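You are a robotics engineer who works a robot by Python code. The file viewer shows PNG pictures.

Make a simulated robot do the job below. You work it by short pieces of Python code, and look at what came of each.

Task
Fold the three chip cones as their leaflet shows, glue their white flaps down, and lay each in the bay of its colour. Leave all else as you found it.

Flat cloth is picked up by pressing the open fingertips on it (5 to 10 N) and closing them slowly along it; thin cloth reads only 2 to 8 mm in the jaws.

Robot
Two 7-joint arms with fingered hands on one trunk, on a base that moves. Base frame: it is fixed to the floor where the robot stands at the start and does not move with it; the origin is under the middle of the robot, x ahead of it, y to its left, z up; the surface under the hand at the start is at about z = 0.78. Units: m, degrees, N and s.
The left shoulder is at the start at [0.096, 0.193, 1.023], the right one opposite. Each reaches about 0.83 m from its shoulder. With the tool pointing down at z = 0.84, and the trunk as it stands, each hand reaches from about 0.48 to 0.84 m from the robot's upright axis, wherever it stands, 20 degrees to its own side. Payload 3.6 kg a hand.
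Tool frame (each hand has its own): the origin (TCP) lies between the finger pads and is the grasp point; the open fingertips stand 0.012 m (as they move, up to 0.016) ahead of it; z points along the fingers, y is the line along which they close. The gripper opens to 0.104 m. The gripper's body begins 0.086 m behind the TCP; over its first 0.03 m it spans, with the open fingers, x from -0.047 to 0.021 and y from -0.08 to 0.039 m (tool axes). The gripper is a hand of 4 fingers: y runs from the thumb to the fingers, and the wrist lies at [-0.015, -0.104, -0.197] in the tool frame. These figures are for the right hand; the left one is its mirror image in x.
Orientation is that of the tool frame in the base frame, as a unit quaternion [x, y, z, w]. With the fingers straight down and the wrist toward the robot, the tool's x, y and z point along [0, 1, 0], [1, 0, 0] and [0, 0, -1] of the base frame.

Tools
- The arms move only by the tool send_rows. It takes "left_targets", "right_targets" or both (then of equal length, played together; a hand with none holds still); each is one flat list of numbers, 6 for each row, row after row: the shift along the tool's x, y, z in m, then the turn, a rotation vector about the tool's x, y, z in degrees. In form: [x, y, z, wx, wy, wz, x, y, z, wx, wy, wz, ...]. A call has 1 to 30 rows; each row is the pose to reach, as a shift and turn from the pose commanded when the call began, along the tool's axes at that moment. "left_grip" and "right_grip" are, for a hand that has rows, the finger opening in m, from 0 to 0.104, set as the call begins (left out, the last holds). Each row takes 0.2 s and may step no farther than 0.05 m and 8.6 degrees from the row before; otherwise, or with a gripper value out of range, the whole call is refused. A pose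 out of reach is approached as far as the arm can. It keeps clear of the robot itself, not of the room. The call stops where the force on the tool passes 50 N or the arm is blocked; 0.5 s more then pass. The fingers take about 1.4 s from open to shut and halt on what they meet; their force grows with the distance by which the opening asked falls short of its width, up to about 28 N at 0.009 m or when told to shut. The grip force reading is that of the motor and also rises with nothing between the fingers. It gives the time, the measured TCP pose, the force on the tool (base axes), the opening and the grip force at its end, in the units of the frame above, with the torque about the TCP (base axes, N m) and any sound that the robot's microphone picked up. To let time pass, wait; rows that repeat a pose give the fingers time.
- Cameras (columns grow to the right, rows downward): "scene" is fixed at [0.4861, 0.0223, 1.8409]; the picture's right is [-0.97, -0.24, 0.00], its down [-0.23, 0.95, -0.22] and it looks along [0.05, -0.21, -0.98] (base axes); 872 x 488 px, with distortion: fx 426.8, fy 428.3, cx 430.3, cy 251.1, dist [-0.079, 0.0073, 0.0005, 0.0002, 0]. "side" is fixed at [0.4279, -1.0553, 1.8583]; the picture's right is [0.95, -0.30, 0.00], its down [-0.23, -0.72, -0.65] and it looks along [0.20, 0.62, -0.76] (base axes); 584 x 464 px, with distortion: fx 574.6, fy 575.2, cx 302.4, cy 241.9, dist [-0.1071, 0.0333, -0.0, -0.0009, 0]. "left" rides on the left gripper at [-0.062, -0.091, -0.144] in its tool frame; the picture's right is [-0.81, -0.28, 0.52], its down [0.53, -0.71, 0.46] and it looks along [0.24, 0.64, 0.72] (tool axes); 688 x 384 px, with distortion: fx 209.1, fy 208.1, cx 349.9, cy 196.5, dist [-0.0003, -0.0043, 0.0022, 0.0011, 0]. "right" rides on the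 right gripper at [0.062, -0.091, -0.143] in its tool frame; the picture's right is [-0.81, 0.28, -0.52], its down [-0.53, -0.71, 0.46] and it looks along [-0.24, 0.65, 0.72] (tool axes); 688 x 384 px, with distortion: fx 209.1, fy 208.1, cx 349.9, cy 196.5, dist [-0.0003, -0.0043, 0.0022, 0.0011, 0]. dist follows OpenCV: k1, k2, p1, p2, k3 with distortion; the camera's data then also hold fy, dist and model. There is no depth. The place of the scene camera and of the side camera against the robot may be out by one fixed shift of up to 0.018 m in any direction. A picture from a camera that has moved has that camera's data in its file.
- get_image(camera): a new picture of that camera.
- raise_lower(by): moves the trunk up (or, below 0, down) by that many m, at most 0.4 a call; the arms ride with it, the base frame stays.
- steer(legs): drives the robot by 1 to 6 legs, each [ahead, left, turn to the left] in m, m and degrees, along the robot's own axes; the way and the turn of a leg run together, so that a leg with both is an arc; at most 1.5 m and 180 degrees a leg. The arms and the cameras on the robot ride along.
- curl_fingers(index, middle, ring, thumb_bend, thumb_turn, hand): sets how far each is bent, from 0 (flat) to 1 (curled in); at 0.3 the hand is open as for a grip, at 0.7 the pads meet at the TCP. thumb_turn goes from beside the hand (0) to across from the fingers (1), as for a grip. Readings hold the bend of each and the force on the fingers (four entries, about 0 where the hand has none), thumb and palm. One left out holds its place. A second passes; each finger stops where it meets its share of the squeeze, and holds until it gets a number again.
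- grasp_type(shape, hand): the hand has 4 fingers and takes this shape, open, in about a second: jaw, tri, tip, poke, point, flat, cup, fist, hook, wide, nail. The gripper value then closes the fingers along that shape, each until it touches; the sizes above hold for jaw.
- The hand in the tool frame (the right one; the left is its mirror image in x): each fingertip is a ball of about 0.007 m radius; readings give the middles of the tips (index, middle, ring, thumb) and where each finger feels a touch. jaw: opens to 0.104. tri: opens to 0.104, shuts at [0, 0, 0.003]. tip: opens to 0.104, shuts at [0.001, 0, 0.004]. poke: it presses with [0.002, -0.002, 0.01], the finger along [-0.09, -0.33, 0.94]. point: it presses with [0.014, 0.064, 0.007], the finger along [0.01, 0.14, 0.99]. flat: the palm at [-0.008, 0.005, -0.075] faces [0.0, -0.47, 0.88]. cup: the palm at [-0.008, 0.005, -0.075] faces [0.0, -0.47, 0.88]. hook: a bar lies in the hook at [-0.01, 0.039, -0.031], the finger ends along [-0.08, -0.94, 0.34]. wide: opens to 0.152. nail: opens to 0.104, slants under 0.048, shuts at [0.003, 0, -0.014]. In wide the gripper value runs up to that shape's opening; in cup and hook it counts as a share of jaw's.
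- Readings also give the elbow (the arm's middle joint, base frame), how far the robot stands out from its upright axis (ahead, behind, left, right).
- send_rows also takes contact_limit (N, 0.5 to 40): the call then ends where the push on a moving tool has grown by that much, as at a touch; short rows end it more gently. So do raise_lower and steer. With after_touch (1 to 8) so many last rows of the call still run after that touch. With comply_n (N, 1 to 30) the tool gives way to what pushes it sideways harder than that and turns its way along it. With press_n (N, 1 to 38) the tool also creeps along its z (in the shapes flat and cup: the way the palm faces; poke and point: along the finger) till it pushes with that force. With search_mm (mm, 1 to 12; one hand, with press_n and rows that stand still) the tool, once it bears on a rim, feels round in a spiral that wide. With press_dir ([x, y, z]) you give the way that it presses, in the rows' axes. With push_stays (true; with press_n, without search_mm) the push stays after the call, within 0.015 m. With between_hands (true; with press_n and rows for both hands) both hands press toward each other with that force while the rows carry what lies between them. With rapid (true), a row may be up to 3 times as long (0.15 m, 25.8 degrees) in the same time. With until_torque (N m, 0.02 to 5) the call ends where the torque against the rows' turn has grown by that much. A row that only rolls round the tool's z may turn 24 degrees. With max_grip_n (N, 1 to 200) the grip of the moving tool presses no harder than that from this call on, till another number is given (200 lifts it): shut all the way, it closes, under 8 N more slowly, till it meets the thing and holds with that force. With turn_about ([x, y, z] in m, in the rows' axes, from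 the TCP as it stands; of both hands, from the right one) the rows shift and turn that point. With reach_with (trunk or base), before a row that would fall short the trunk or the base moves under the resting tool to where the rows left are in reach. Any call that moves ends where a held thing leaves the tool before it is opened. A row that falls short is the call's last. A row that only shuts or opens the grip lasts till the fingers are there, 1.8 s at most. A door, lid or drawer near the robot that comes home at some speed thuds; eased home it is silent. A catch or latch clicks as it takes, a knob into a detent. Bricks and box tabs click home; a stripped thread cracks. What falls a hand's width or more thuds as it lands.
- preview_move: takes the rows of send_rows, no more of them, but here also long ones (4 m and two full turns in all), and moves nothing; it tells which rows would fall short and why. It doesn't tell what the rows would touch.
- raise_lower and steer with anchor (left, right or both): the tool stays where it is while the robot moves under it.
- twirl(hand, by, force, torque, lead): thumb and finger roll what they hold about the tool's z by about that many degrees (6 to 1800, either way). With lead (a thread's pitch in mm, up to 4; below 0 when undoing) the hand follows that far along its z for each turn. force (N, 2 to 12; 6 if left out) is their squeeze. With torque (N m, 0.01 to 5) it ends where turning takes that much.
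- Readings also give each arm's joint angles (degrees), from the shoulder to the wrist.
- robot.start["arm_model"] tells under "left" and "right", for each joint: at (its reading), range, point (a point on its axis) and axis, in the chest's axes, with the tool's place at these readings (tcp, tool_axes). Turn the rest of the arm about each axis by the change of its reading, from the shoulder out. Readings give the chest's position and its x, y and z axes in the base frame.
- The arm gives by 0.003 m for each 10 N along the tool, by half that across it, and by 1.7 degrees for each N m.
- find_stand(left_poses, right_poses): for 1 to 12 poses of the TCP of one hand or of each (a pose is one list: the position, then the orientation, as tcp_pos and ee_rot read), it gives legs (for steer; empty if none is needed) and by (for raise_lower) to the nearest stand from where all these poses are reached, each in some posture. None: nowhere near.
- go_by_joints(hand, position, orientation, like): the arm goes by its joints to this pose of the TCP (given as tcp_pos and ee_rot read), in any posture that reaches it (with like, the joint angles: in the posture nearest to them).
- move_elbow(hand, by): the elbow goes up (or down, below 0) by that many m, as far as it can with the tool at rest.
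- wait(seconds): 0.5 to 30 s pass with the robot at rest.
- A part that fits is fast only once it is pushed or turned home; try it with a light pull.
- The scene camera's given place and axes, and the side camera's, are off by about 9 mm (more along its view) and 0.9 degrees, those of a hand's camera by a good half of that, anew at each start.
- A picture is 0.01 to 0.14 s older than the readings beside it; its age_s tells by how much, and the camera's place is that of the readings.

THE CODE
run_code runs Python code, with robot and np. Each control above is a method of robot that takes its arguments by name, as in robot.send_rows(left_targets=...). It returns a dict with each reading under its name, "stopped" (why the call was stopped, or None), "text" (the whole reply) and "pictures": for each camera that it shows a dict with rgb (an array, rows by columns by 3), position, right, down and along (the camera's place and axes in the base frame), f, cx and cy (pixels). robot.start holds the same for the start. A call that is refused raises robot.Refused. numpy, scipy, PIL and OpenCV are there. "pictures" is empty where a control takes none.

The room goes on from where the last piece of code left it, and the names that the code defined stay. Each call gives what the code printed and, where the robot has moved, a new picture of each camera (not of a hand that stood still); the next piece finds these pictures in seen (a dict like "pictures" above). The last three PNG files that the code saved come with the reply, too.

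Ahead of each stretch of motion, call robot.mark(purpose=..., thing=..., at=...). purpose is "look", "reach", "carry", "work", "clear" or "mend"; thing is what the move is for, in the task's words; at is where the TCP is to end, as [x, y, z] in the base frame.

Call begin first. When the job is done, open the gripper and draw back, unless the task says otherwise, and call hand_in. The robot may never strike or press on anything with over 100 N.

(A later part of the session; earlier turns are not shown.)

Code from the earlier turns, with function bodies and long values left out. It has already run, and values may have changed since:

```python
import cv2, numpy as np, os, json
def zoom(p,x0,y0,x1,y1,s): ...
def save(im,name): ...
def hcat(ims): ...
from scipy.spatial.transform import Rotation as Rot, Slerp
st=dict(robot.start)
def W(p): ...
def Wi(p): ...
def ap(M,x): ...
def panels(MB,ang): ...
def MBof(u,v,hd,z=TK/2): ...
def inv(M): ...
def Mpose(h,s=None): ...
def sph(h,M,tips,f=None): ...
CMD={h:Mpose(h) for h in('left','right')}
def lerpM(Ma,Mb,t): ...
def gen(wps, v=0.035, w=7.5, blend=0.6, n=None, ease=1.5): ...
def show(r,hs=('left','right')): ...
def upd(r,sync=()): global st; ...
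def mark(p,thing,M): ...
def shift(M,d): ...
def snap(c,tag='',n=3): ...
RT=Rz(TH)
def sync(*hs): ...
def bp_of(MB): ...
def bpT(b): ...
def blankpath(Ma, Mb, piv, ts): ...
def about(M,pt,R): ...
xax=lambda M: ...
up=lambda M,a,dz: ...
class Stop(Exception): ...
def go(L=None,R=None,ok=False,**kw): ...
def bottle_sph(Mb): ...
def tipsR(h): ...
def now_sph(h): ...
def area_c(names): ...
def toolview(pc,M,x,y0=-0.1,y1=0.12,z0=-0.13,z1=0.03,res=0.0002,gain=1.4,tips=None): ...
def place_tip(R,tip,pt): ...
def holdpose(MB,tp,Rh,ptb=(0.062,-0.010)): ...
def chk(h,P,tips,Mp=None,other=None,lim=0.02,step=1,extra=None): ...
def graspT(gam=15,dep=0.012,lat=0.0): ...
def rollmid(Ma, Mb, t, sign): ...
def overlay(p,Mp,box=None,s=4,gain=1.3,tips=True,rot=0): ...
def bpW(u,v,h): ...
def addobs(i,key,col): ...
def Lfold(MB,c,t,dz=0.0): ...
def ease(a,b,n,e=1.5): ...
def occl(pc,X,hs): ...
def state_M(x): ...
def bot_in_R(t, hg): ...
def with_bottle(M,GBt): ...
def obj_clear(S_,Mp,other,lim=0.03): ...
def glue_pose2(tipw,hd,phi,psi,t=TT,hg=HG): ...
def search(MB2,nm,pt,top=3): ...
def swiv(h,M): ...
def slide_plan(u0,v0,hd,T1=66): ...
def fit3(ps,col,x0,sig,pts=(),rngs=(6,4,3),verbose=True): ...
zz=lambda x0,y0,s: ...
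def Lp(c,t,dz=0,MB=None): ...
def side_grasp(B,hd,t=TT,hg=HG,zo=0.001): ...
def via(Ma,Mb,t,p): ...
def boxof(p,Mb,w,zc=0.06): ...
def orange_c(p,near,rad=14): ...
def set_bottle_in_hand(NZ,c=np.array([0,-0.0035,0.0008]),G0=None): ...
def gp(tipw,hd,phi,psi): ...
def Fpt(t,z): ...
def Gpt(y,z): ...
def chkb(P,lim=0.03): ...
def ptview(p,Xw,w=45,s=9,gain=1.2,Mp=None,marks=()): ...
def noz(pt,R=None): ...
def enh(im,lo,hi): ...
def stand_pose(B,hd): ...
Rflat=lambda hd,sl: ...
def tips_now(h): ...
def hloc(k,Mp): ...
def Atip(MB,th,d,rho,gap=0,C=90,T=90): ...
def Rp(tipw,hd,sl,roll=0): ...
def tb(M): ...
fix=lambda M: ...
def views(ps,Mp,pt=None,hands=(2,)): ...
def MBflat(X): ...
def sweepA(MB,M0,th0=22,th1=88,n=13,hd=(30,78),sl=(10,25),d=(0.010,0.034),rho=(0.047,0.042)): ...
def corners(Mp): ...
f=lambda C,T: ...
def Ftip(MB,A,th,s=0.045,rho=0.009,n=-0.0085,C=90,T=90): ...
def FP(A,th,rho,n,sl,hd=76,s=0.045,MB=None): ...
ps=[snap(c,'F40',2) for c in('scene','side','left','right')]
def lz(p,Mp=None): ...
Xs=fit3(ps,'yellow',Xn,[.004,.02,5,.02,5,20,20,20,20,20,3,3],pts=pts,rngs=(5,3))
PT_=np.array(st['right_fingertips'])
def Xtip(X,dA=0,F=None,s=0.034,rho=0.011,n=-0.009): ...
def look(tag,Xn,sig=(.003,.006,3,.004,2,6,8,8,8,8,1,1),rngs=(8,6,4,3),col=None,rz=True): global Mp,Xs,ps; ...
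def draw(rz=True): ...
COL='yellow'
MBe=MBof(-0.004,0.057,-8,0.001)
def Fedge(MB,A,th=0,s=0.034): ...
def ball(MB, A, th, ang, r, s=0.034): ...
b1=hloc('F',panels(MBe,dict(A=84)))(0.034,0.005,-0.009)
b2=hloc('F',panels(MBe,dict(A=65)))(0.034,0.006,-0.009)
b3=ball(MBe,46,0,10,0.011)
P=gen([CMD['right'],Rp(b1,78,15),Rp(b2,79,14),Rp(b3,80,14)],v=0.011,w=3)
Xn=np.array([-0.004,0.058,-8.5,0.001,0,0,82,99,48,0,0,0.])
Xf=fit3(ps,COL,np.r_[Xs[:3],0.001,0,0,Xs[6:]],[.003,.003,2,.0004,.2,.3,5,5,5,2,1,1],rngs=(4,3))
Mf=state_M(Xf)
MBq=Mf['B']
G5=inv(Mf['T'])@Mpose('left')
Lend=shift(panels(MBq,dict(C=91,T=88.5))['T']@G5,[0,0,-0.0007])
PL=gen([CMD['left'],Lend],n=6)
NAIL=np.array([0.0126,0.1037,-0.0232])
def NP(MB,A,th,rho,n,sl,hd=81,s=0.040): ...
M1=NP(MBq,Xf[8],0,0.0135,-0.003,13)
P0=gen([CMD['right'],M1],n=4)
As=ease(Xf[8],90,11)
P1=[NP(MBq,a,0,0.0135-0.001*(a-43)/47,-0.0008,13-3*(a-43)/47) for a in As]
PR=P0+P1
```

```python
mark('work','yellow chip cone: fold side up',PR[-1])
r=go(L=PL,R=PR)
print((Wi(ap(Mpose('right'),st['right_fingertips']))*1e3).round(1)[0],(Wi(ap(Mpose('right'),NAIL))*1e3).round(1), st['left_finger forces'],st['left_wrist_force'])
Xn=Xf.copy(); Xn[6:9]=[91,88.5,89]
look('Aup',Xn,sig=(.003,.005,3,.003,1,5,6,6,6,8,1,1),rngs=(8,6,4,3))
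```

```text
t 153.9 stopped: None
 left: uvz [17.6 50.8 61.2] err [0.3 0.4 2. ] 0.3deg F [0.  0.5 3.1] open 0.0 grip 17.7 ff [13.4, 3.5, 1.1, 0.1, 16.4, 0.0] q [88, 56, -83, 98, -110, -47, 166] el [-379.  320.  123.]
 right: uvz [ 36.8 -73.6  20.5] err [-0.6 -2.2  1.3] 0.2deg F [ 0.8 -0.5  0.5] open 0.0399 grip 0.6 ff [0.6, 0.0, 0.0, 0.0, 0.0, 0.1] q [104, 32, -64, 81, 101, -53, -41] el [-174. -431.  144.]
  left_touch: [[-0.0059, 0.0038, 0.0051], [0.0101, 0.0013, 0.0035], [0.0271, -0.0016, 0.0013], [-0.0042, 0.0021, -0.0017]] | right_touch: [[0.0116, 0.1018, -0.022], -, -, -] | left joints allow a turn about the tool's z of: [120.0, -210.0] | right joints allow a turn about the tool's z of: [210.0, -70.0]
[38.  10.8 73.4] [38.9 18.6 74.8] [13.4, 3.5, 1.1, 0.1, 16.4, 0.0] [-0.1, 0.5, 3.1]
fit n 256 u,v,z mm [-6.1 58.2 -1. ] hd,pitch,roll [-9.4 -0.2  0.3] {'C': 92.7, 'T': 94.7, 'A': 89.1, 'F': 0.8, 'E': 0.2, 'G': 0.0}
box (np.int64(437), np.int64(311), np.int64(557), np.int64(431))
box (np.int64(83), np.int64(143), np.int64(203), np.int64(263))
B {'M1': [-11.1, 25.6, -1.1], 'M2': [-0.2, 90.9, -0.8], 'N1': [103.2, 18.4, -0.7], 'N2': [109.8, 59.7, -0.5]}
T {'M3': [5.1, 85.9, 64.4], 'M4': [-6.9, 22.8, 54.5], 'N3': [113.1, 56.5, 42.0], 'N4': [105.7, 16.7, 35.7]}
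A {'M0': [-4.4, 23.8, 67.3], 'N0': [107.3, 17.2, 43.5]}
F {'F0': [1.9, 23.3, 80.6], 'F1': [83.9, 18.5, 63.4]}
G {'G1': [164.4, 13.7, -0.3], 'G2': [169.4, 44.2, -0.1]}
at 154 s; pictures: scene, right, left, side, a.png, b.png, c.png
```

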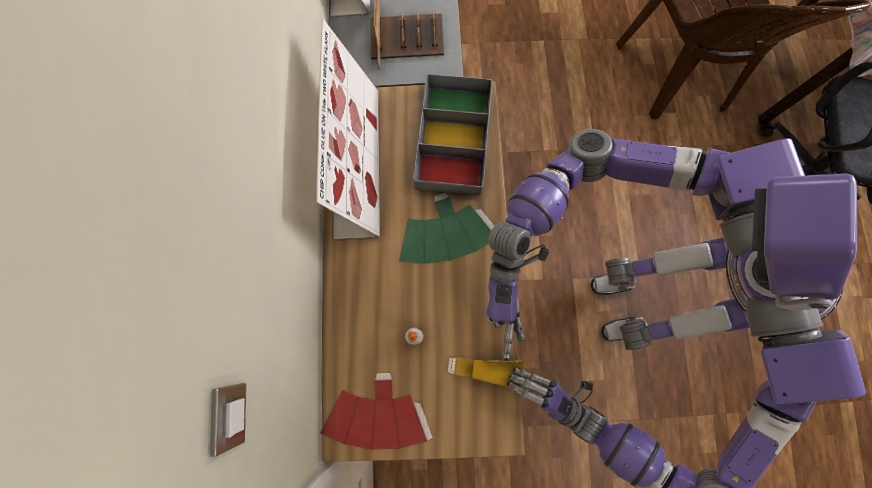

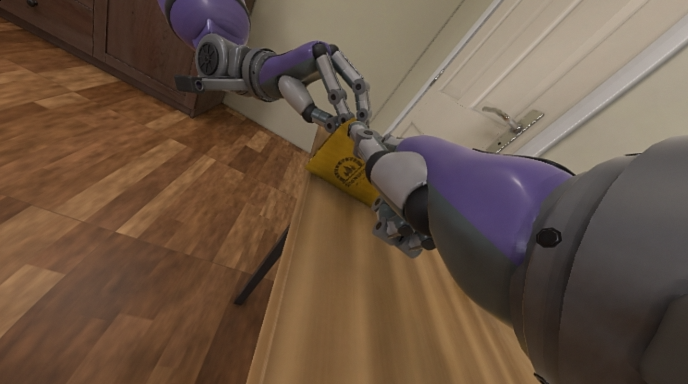

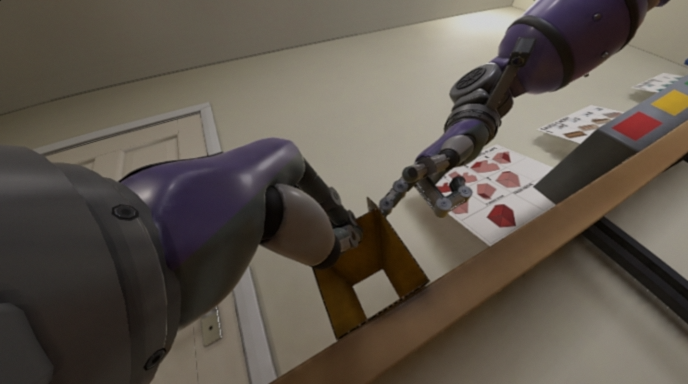

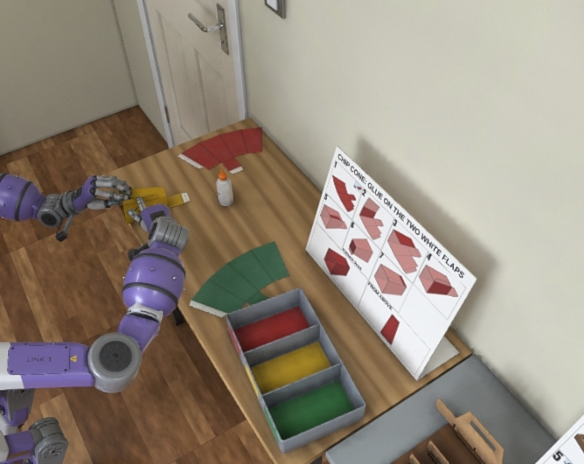

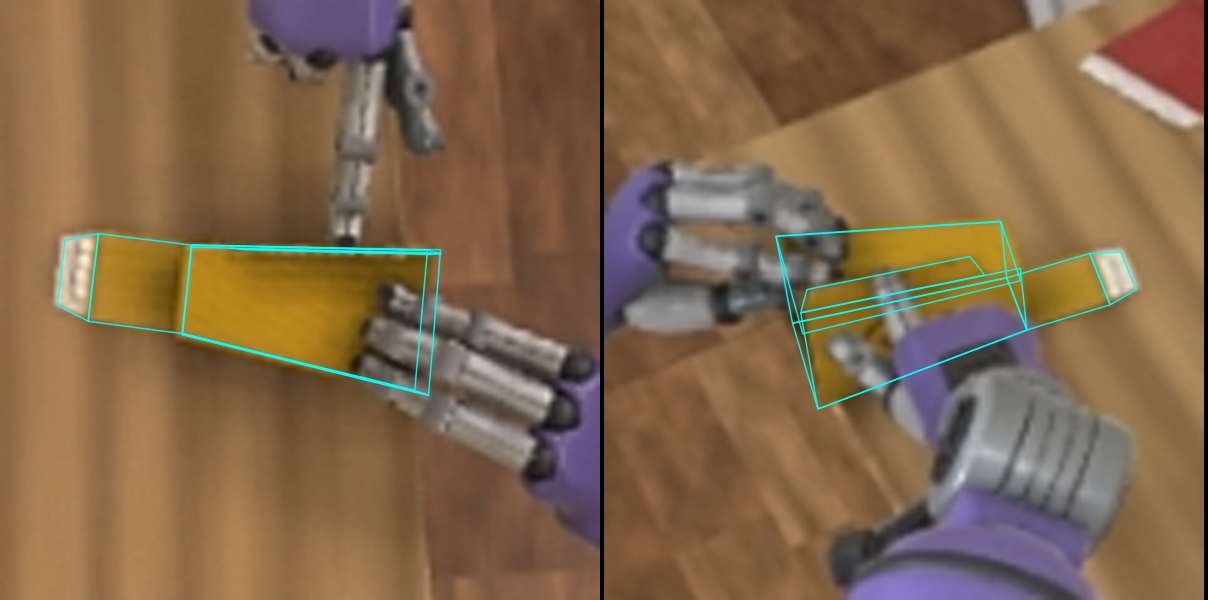

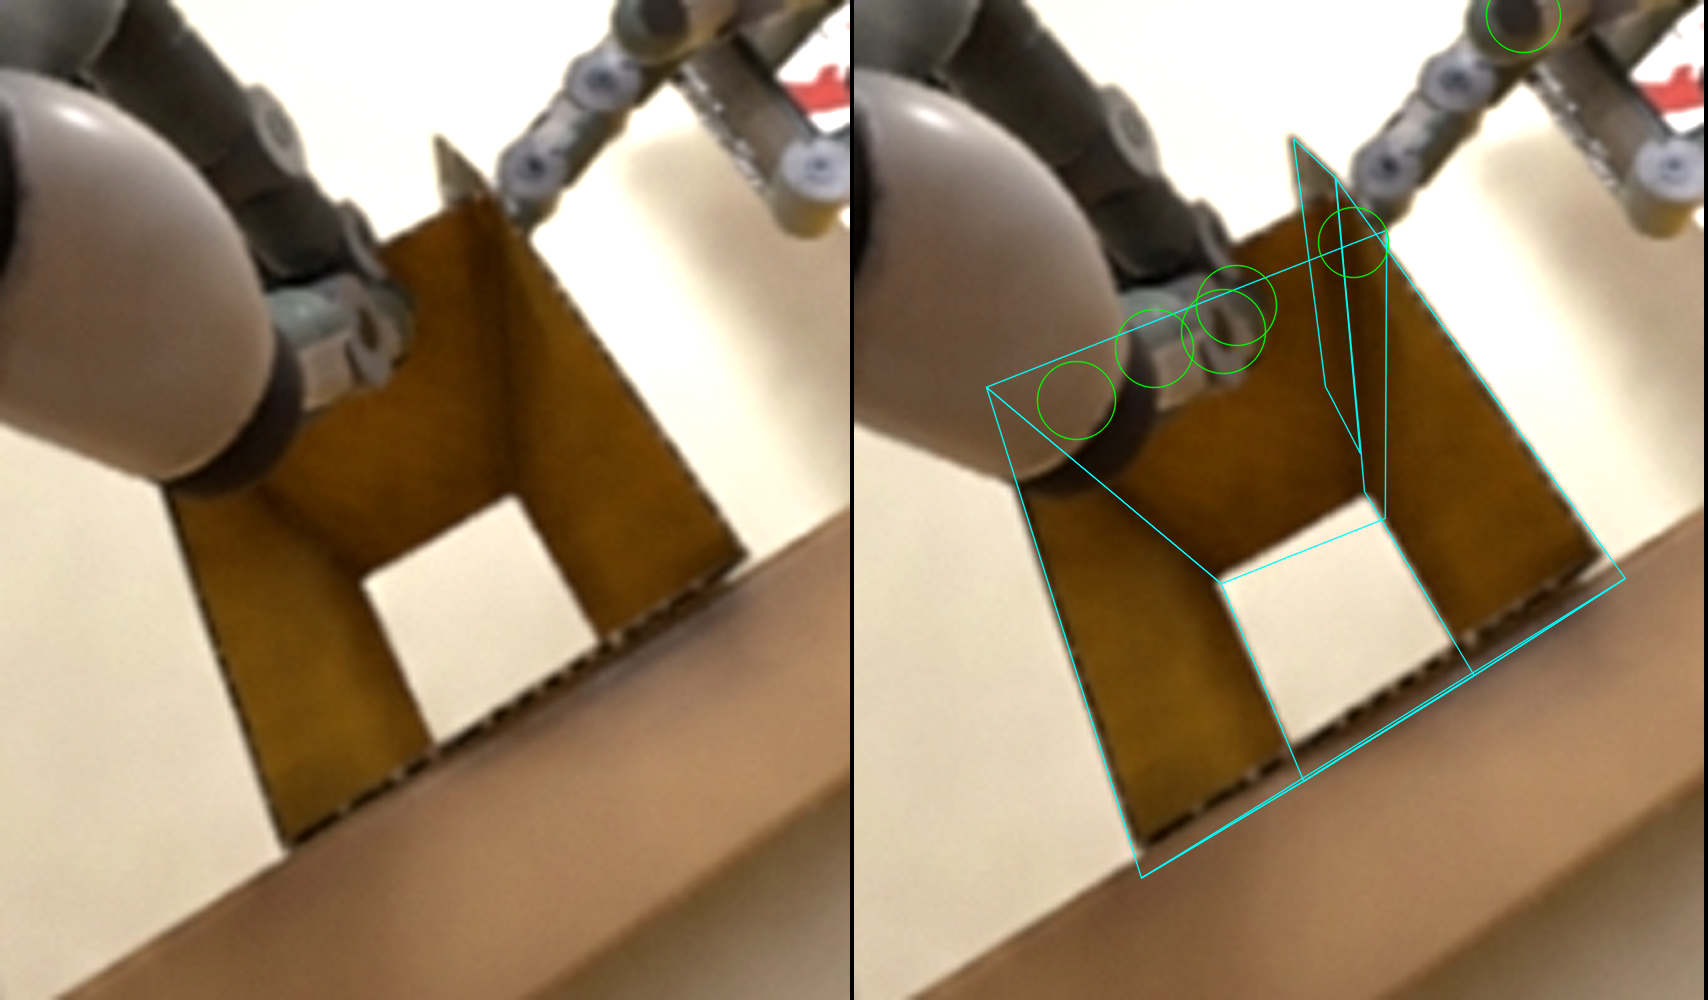

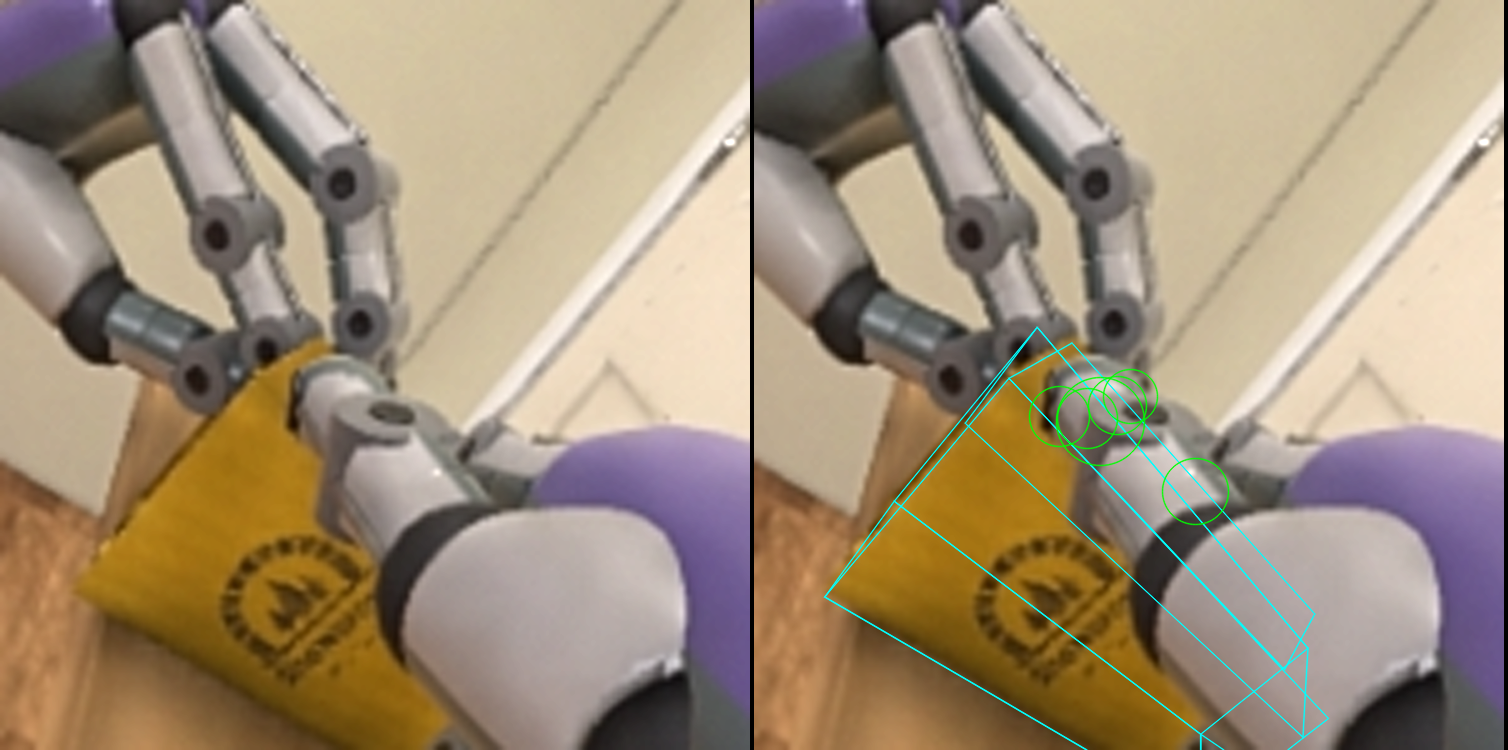

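```python
zl=zz(280,170,5)
pts=[(2,'B','M2',zl(287,847)),(2,'B','M1',zl(748,553)),(2,'C','N3',zl(362,580)),(2,'T','N4',zl(513,493)),(2,'F','F0',zl(437,133)),(2,'T','M4',zl(484,190))]
Xs=fit3(ps,COL,Xn,(.003,.005,3,.003,1,5,6,6,6,8,1,1),pts=pts,rngs=(2.5,)); Mp=state_M(Xs); draw(False)
M=Mpose('right'); tc=ap(M,st['right_touch'][0]); tp=ap(M,st['right_fingertips'][0]); print(Wi(tc)*1e3,Wi(tp)*1e3,Wi(ap(M,PT_[0]))*1e3, st['right_fingertips'][0])
print('model edge',Wi(hloc('F',Mp)(0.04,0.0145,-0.0007))*1e3,'hinge',Wi(hloc('F',Mp)(0.04,0,0))*1e3)
print('left tips',(Wi(ap(Mpose('left'),st['left_fingertips']))*1e3).round(1))
```

```text
fit n 198 u,v,z mm [-3.6 57.5  2.1] hd,pitch,roll [-9.6  0.4 -0.6] {'C': 91.5, 'T': 88.5, 'A': 87.6, 'F': 1.0, 'E': 0.1, 'G': 0.0}
box (np.int64(436), np.int64(311), np.int64(556), np.int64(431))
box (np.int64(84), np.int64(142), np.int64(204), np.int64(262))
B {'M1': [-8.8, 24.9, 2.4], 'M2': [2.4, 90.2, 1.7], 'N1': [105.5, 17.4, 1.6], 'N2': [112.3, 58.7, 1.1]}
T {'M3': [8.8, 87.3, 66.9], 'M4': [-2.2, 23.3, 66.3], 'N3': [116.3, 56.9, 43.6], 'N4': [109.5, 16.5, 43.2]}
A {'M0': [-1.4, 22.2, 70.8], 'N0': [110.0, 15.6, 45.7]}
F {'F0': [5.1, 21.6, 83.9], 'F1': [86.9, 16.8, 65.8]}
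G {'G1': [166.7, 12.5, 1.3], 'G2': [171.9, 43.0, 1.0]}
[39.6439 17.0023 73.0799] [38.0463 10.7579 73.4034] [37.6746 10.9501 74.2893] [0.0122, 0.0958, -0.0243]
model edge [40.7229 18.7911 76.1304] hinge [37.6048 19.9107 61.9966]
left tips [[18.9 42.7 64.3]
 [27.  57.5 66.9]
 [32.5 73.1 66.7]
 [14.5 47.9 59.5]]
at 154 s; pictures: a.png, b.png
```

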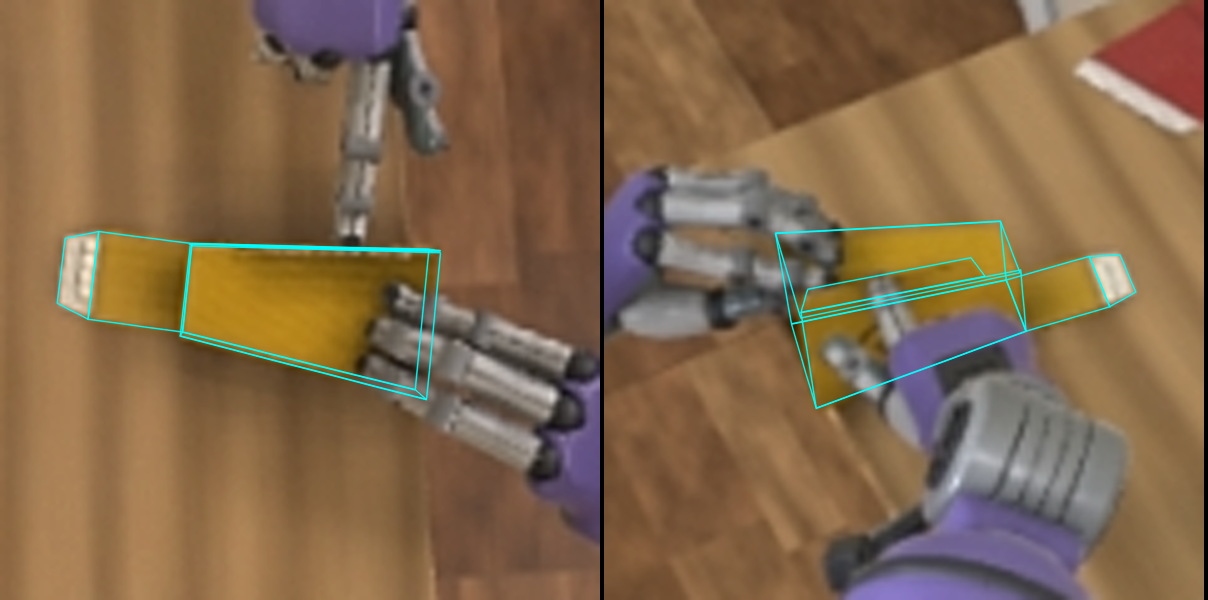

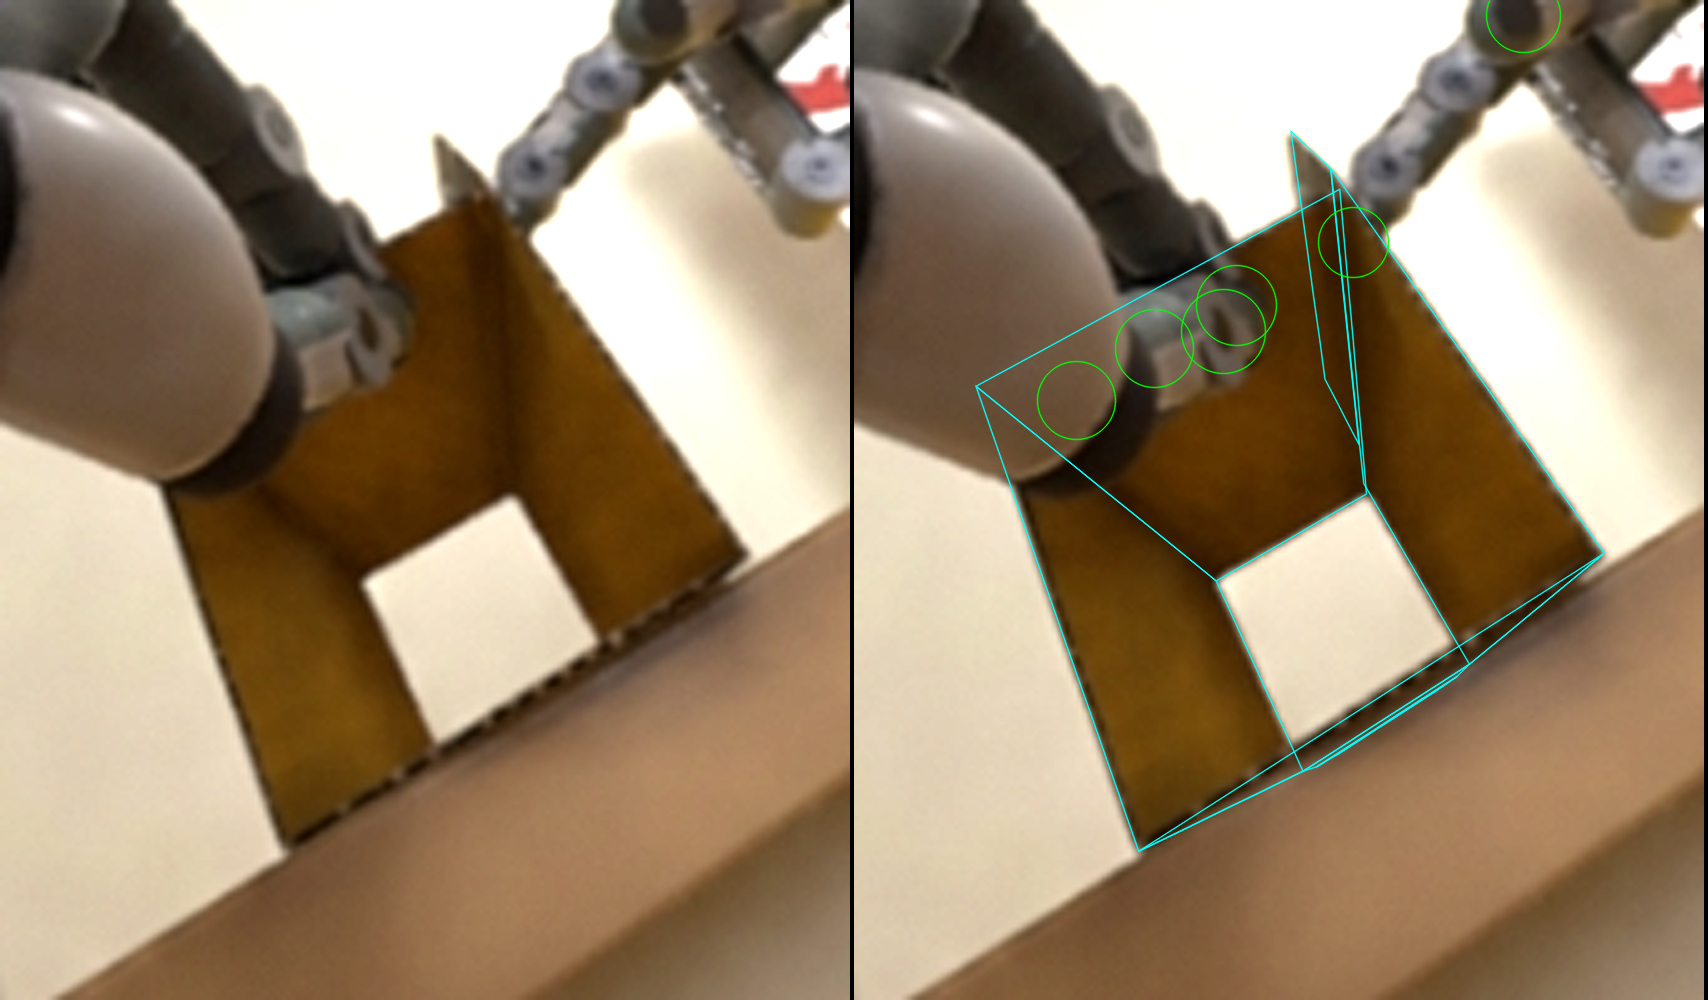

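```python
sync('right'); PT_[0]=[0.0124,0.096,-0.0248]
def rollpath(k,X,idx,th_end,sl0,sl1,hd,s,wid,off,bias0,bias1,n=12,th0=0,lead=0.6):
    out=[]
    for t in ease(0,1,n):
        th=th0+(th_end-th0)*t; sl=sl0+(sl1-sl0)*(1-(1-t)**(1+lead)); Y=X.copy(); Y[idx]=th; d=np.radians(sl-th)
        rho,nn=(wid+0.0065*np.sin(d),-0.0007-0.0065*np.cos(d)) if d>0 else (wid+0.0065*d,-0.0072)
        b=np.array(bias0)*(1-t)+np.array(bias1)*t
        out.append(Rp(hloc(k,state_M(Y))(s,rho,nn)+RT@(np.array(off)+b*min(1,t*5)),hd,sl))
    return out
Y=Xs.copy(); Y[8]=88.3
P=rollpath('F',Y,9,91,10,44,81,0.039,0.0145,[0,-0.0015,-0.0028],[0,0.002,-0.0015],[0,0.0008,-0.001])
print([ (Wi(ap(M,PT_[0]))*1e3).round(1).tolist() for M in [CMD['right']]+P])
chk('right',P,PT_,other=now_sph('left'))
mark('work','yellow chip cone: fold long white flap',P[-1])
r=go(R=P+[P[-1]])
def rinfo(): 
    M=Mpose('right'); print('tip',(Wi(ap(M,st['right_fingertips'][0]))*1e3).round(1),'touch',r.get('right_touch'),'left ff',st['left_finger forces'],(np.array(st['left_wrist_force'])@RT).round(1))
rinfo()
Xn=Xs.copy(); Xn[9]=88
def look2(tag,Xn=None):
    global ps
    ps=[snap(c,tag,2) for c in('scene','side','left','right')]; Mp=state_M(Xs if Xn is None else Xn); c=ap(Mp['B'],[0.06,0,0.02])
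    save(hcat([ptview(ps[0],c,50,8),ptview(ps[1],c,50,8)]),'a.png'); save(hcat([lz(ps[2]),lz(ps[2],Mp)]),'b.png')
    save(hcat([np.clip(zoom(ps[3],290,50,440,200,5)*1.5,0,255).astype(np.uint8),overlay(ps[3],Mp,(290,50,440,200),5,1.5)]),'c.png')
look2('F90',Xn)
```

```text
[[37.9, 10.8, 73.9], [39.7, 12.7, 74.5], [39.9, 15.8, 74.3], [40.1, 18.6, 73.8], [40.2, 20.7, 73.6], [40.2, 22.7, 73.0], [40.1, 24.4, 72.2], [39.9, 25.9, 71.2], [39.7, 27.1, 70.0], [39.5, 28.1, 68.6], [39.2, 28.7, 67.3], [38.9, 29.0, 65.9], [38.8, 29.1, 65.5]]
right 12 rows margin 31 maxstep 4 (array([104.,  32., -64.,  80.,  99., -55., -39.]), array([123.,  14., -72.,  64.,  88., -84., -25.]))
    other:10(idx7/idx7@11)
t 156.6 stopped: None
 right: uvz [ 36.4 -70.3  69. ] err [0.8 0.5 0.9] 0.4deg F [-0.2 -0.7  1.7] open 0.0396 grip 1.2 ff [2.0, 0.0, 0.0, 0.0, 0.0, 0.1] q [126, 15, -78, 63, 93, -80, -26] el [-139. -338.  242.]
  left_touch: [[-0.0058, 0.0034, 0.0048], [0.0083, 0.001, 0.003], [0.0269, -0.0018, 0.0019], [-0.0025, 0.0015, 0.0002]] | right_touch: [[0.0129, 0.0971, -0.0195], -, -, -] | right joints allow a turn about the tool's z of: [140.0, -30.0]
tip [39.3 29.2 66.4] touch [[0.0129, 0.0971, -0.0195], None, None, None] left ff [12.5, 4.2, 1.2, 0.0, 16.3, 0.0] [0.4 1.2 2.1]
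box (np.int64(446), np.int64(321), np.int64(546), np.int64(421))
box (np.int64(94), np.int64(152), np.int64(194), np.int64(252))
at 157 s; pictures: scene, right, side, a.png, b.png, c.png
```

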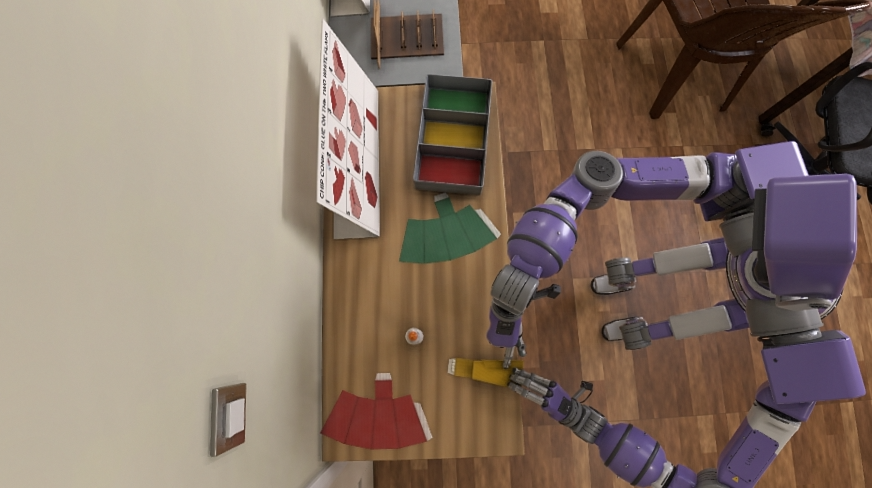

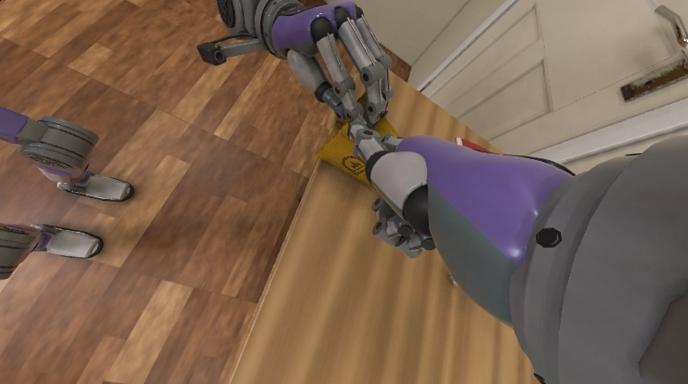

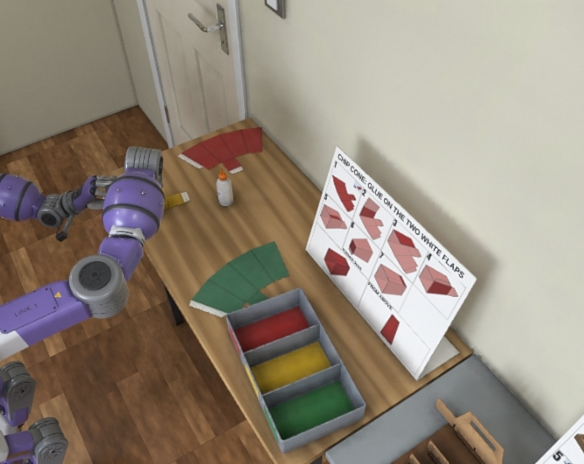

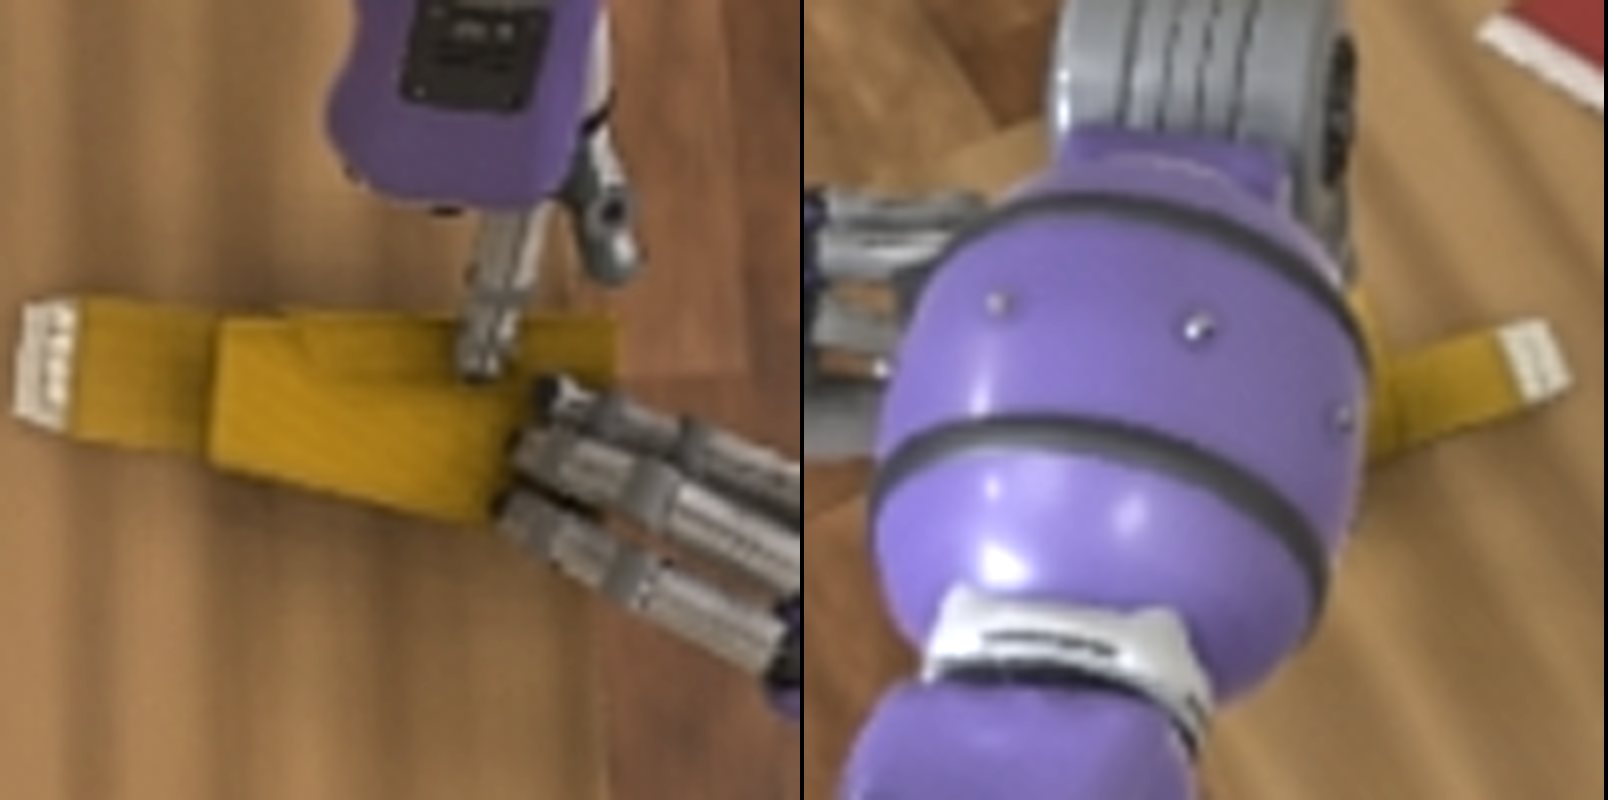

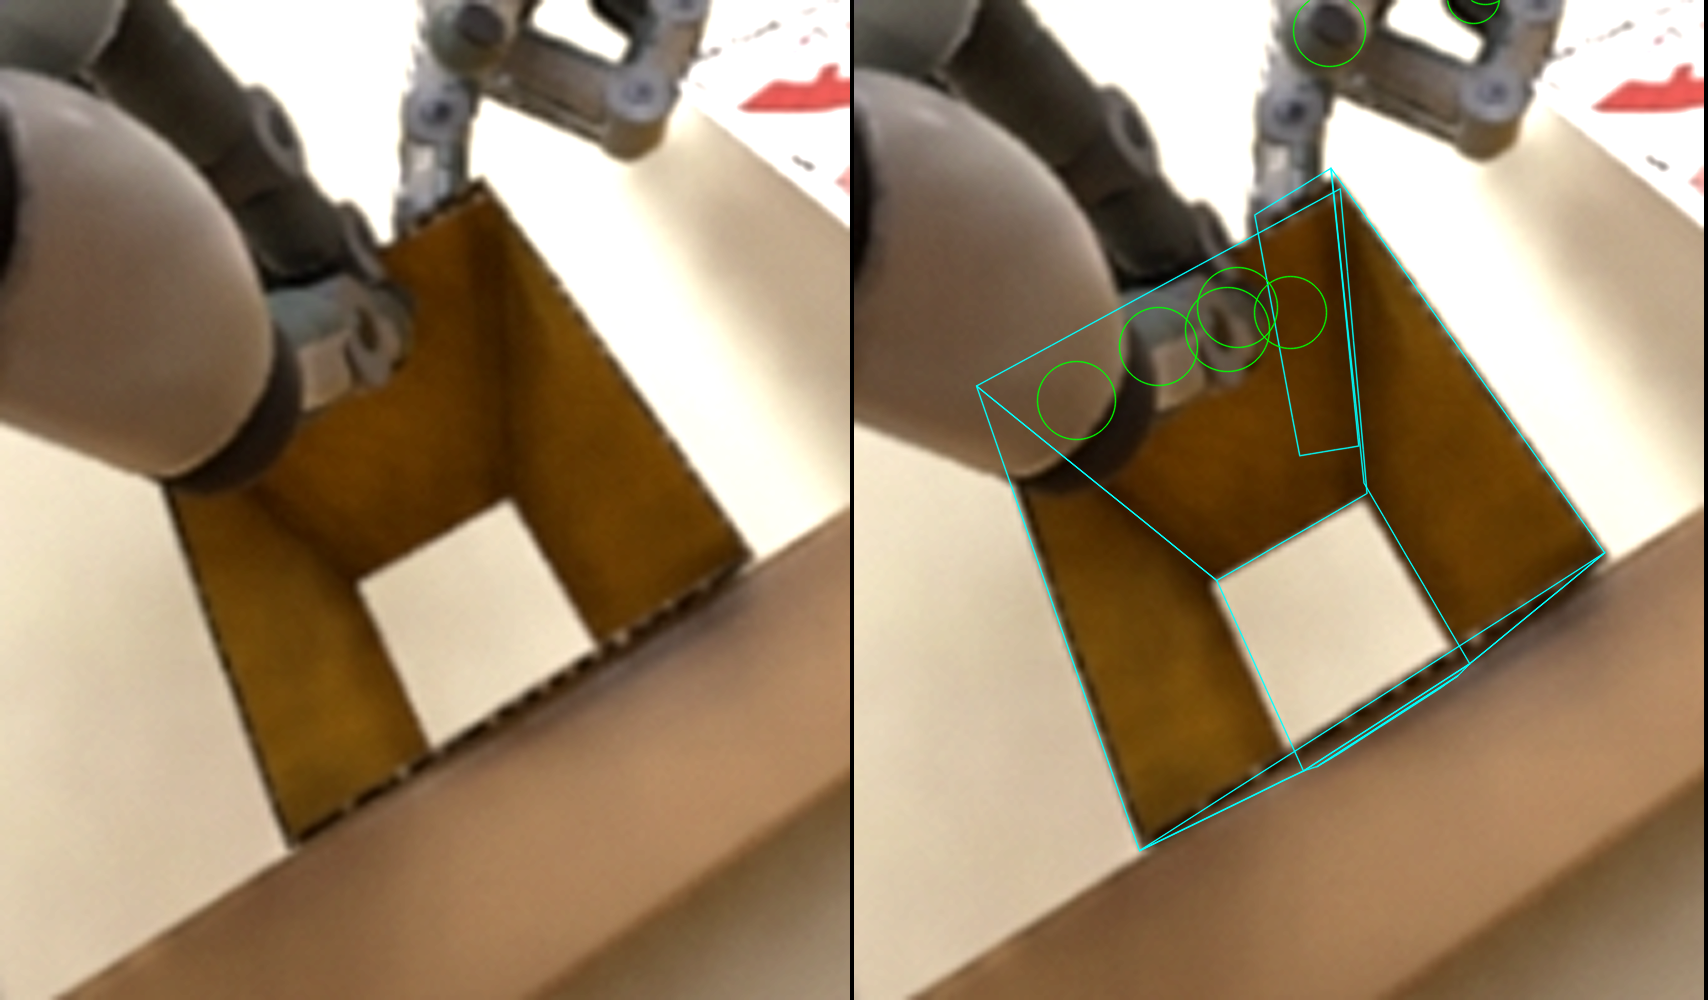

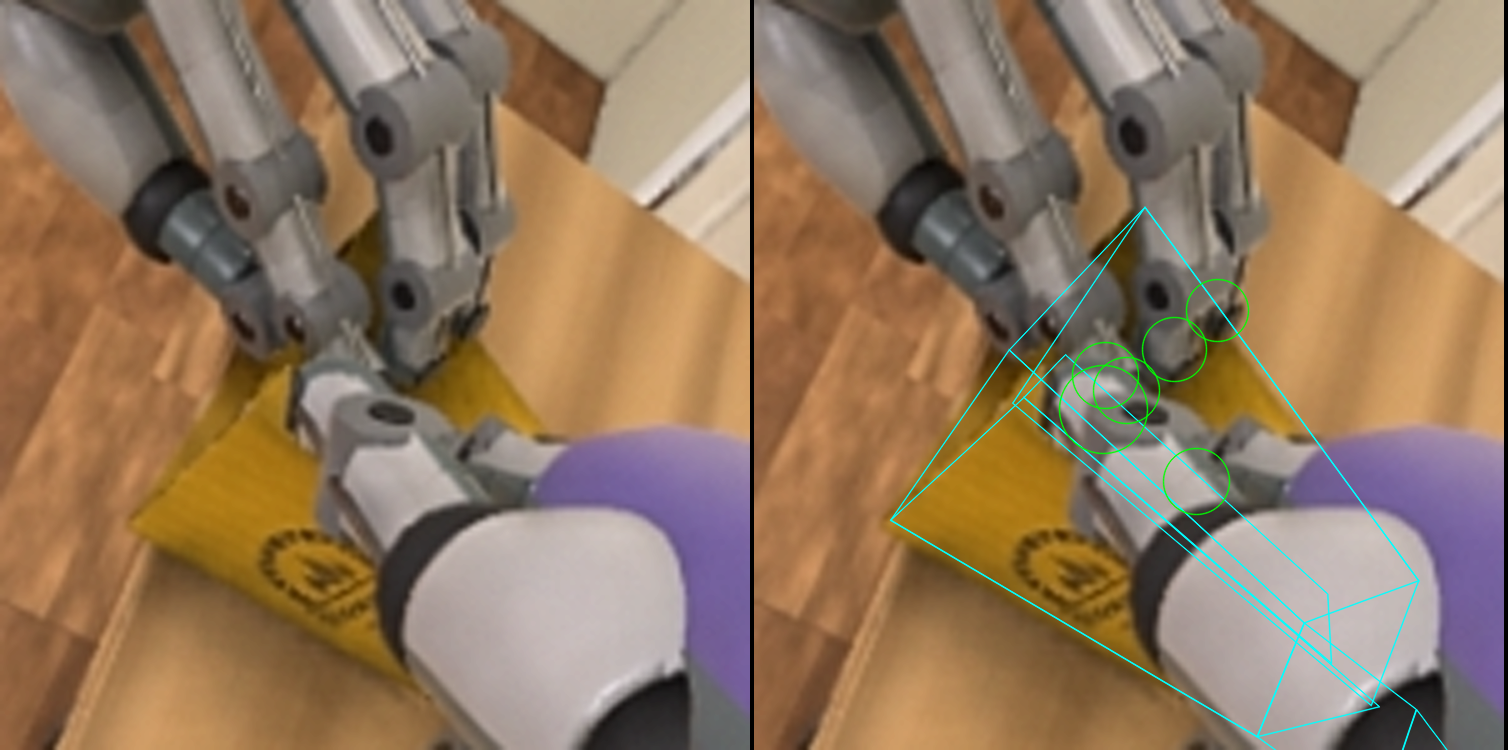

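```python
nF=state_M(Xn)['F'][:3,2]; print(nF@RT)
Mpz=CMD['right'].copy(); Mpz[:3,3]+=nF*0.0022
mark('work','yellow chip cone: press long white flap',Mpz)
r=go(R=[lerpM(CMD['right'],Mpz,0.5),Mpz]); rinfo()
r=upd(robot.wait(seconds=8)); show(r); rinfo()
look2('Fpress',Xn)
```

```text
[-0.2145  0.081  -0.9734]
t 157.4 stopped: None
 right: uvz [ 35.9 -68.8  67.6] err [0.8 1.8 1.6] 0.4deg F [ 0.7 -1.4  3.7] open 0.04 grip 1.2 ff [2.7, 0.0, 0.0, 0.1, 0.1, 0.0] q [126, 15, -78, 64, 93, -80, -26] el [-140. -337.  242.]
  left_touch: [[-0.0061, 0.0032, 0.0047], [0.0085, 0.0008, 0.0031], [0.0263, -0.0013, 0.001], [-0.0031, 0.0006, 0.0001]] | right_touch: [[0.0122, 0.0984, -0.02], -, -, -] | right joints allow a turn about the tool's z of: [140.0, -30.0]
tip [39.9 32.  65.7] touch [[0.0122, 0.0984, -0.02], None, None, None] left ff [12.5, 4.0, 1.2, 0.0, 16.6, 0.0] [-0.   1.8  1.8]
t 165.4 stopped: None
 left: uvz [17.4 50.9 61.2] err [0.2 0.5 2. ] 0.2deg F [-1.1  1.6  1.8] open 0.0 grip 17.9 ff [12.0, 4.2, 1.2, 0.0, 16.5, 0.0] q [88, 56, -83, 98, -110, -47, 166] el [-379.  319.  121.]
 right: uvz [ 35.8 -68.8  67.5] err [0.7 1.8 1.5] 0.6deg F [ 1.2 -1.6  2.5] open 0.04 grip 1.1 ff [2.5, 0.0, 0.0, 0.0, 0.0, 0.0] q [125, 15, -78, 64, 93, -80, -26] el [-140. -338.  240.]
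  left_mean force: [-0.52, 1.15, 1.27] | left_touch: [[-0.0058, 0.0026, 0.0048], [0.0089, 0.0008, 0.0029], [0.0271, -0.0016, 0.0013], [-0.0026, 0.0015, -0.0004]] | right_mean force: [0.84, -1.21, 2.58] | right_touch: [[0.0121, 0.0989, -0.0209], -, -, -]
tip [39.8 32.  65.8] touch [[0.0121, 0.0989, -0.0209], None, None, None] left ff [12.0, 4.2, 1.2, 0.0, 16.5, 0.0] [-1.1  1.6  1.8]
box (np.int64(446), np.int64(321), np.int64(546), np.int64(421))
box (np.int64(94), np.int64(152), np.int64(194), np.int64(252))
at 165 s; pictures: scene, side, a.png, b.png, c.png
```

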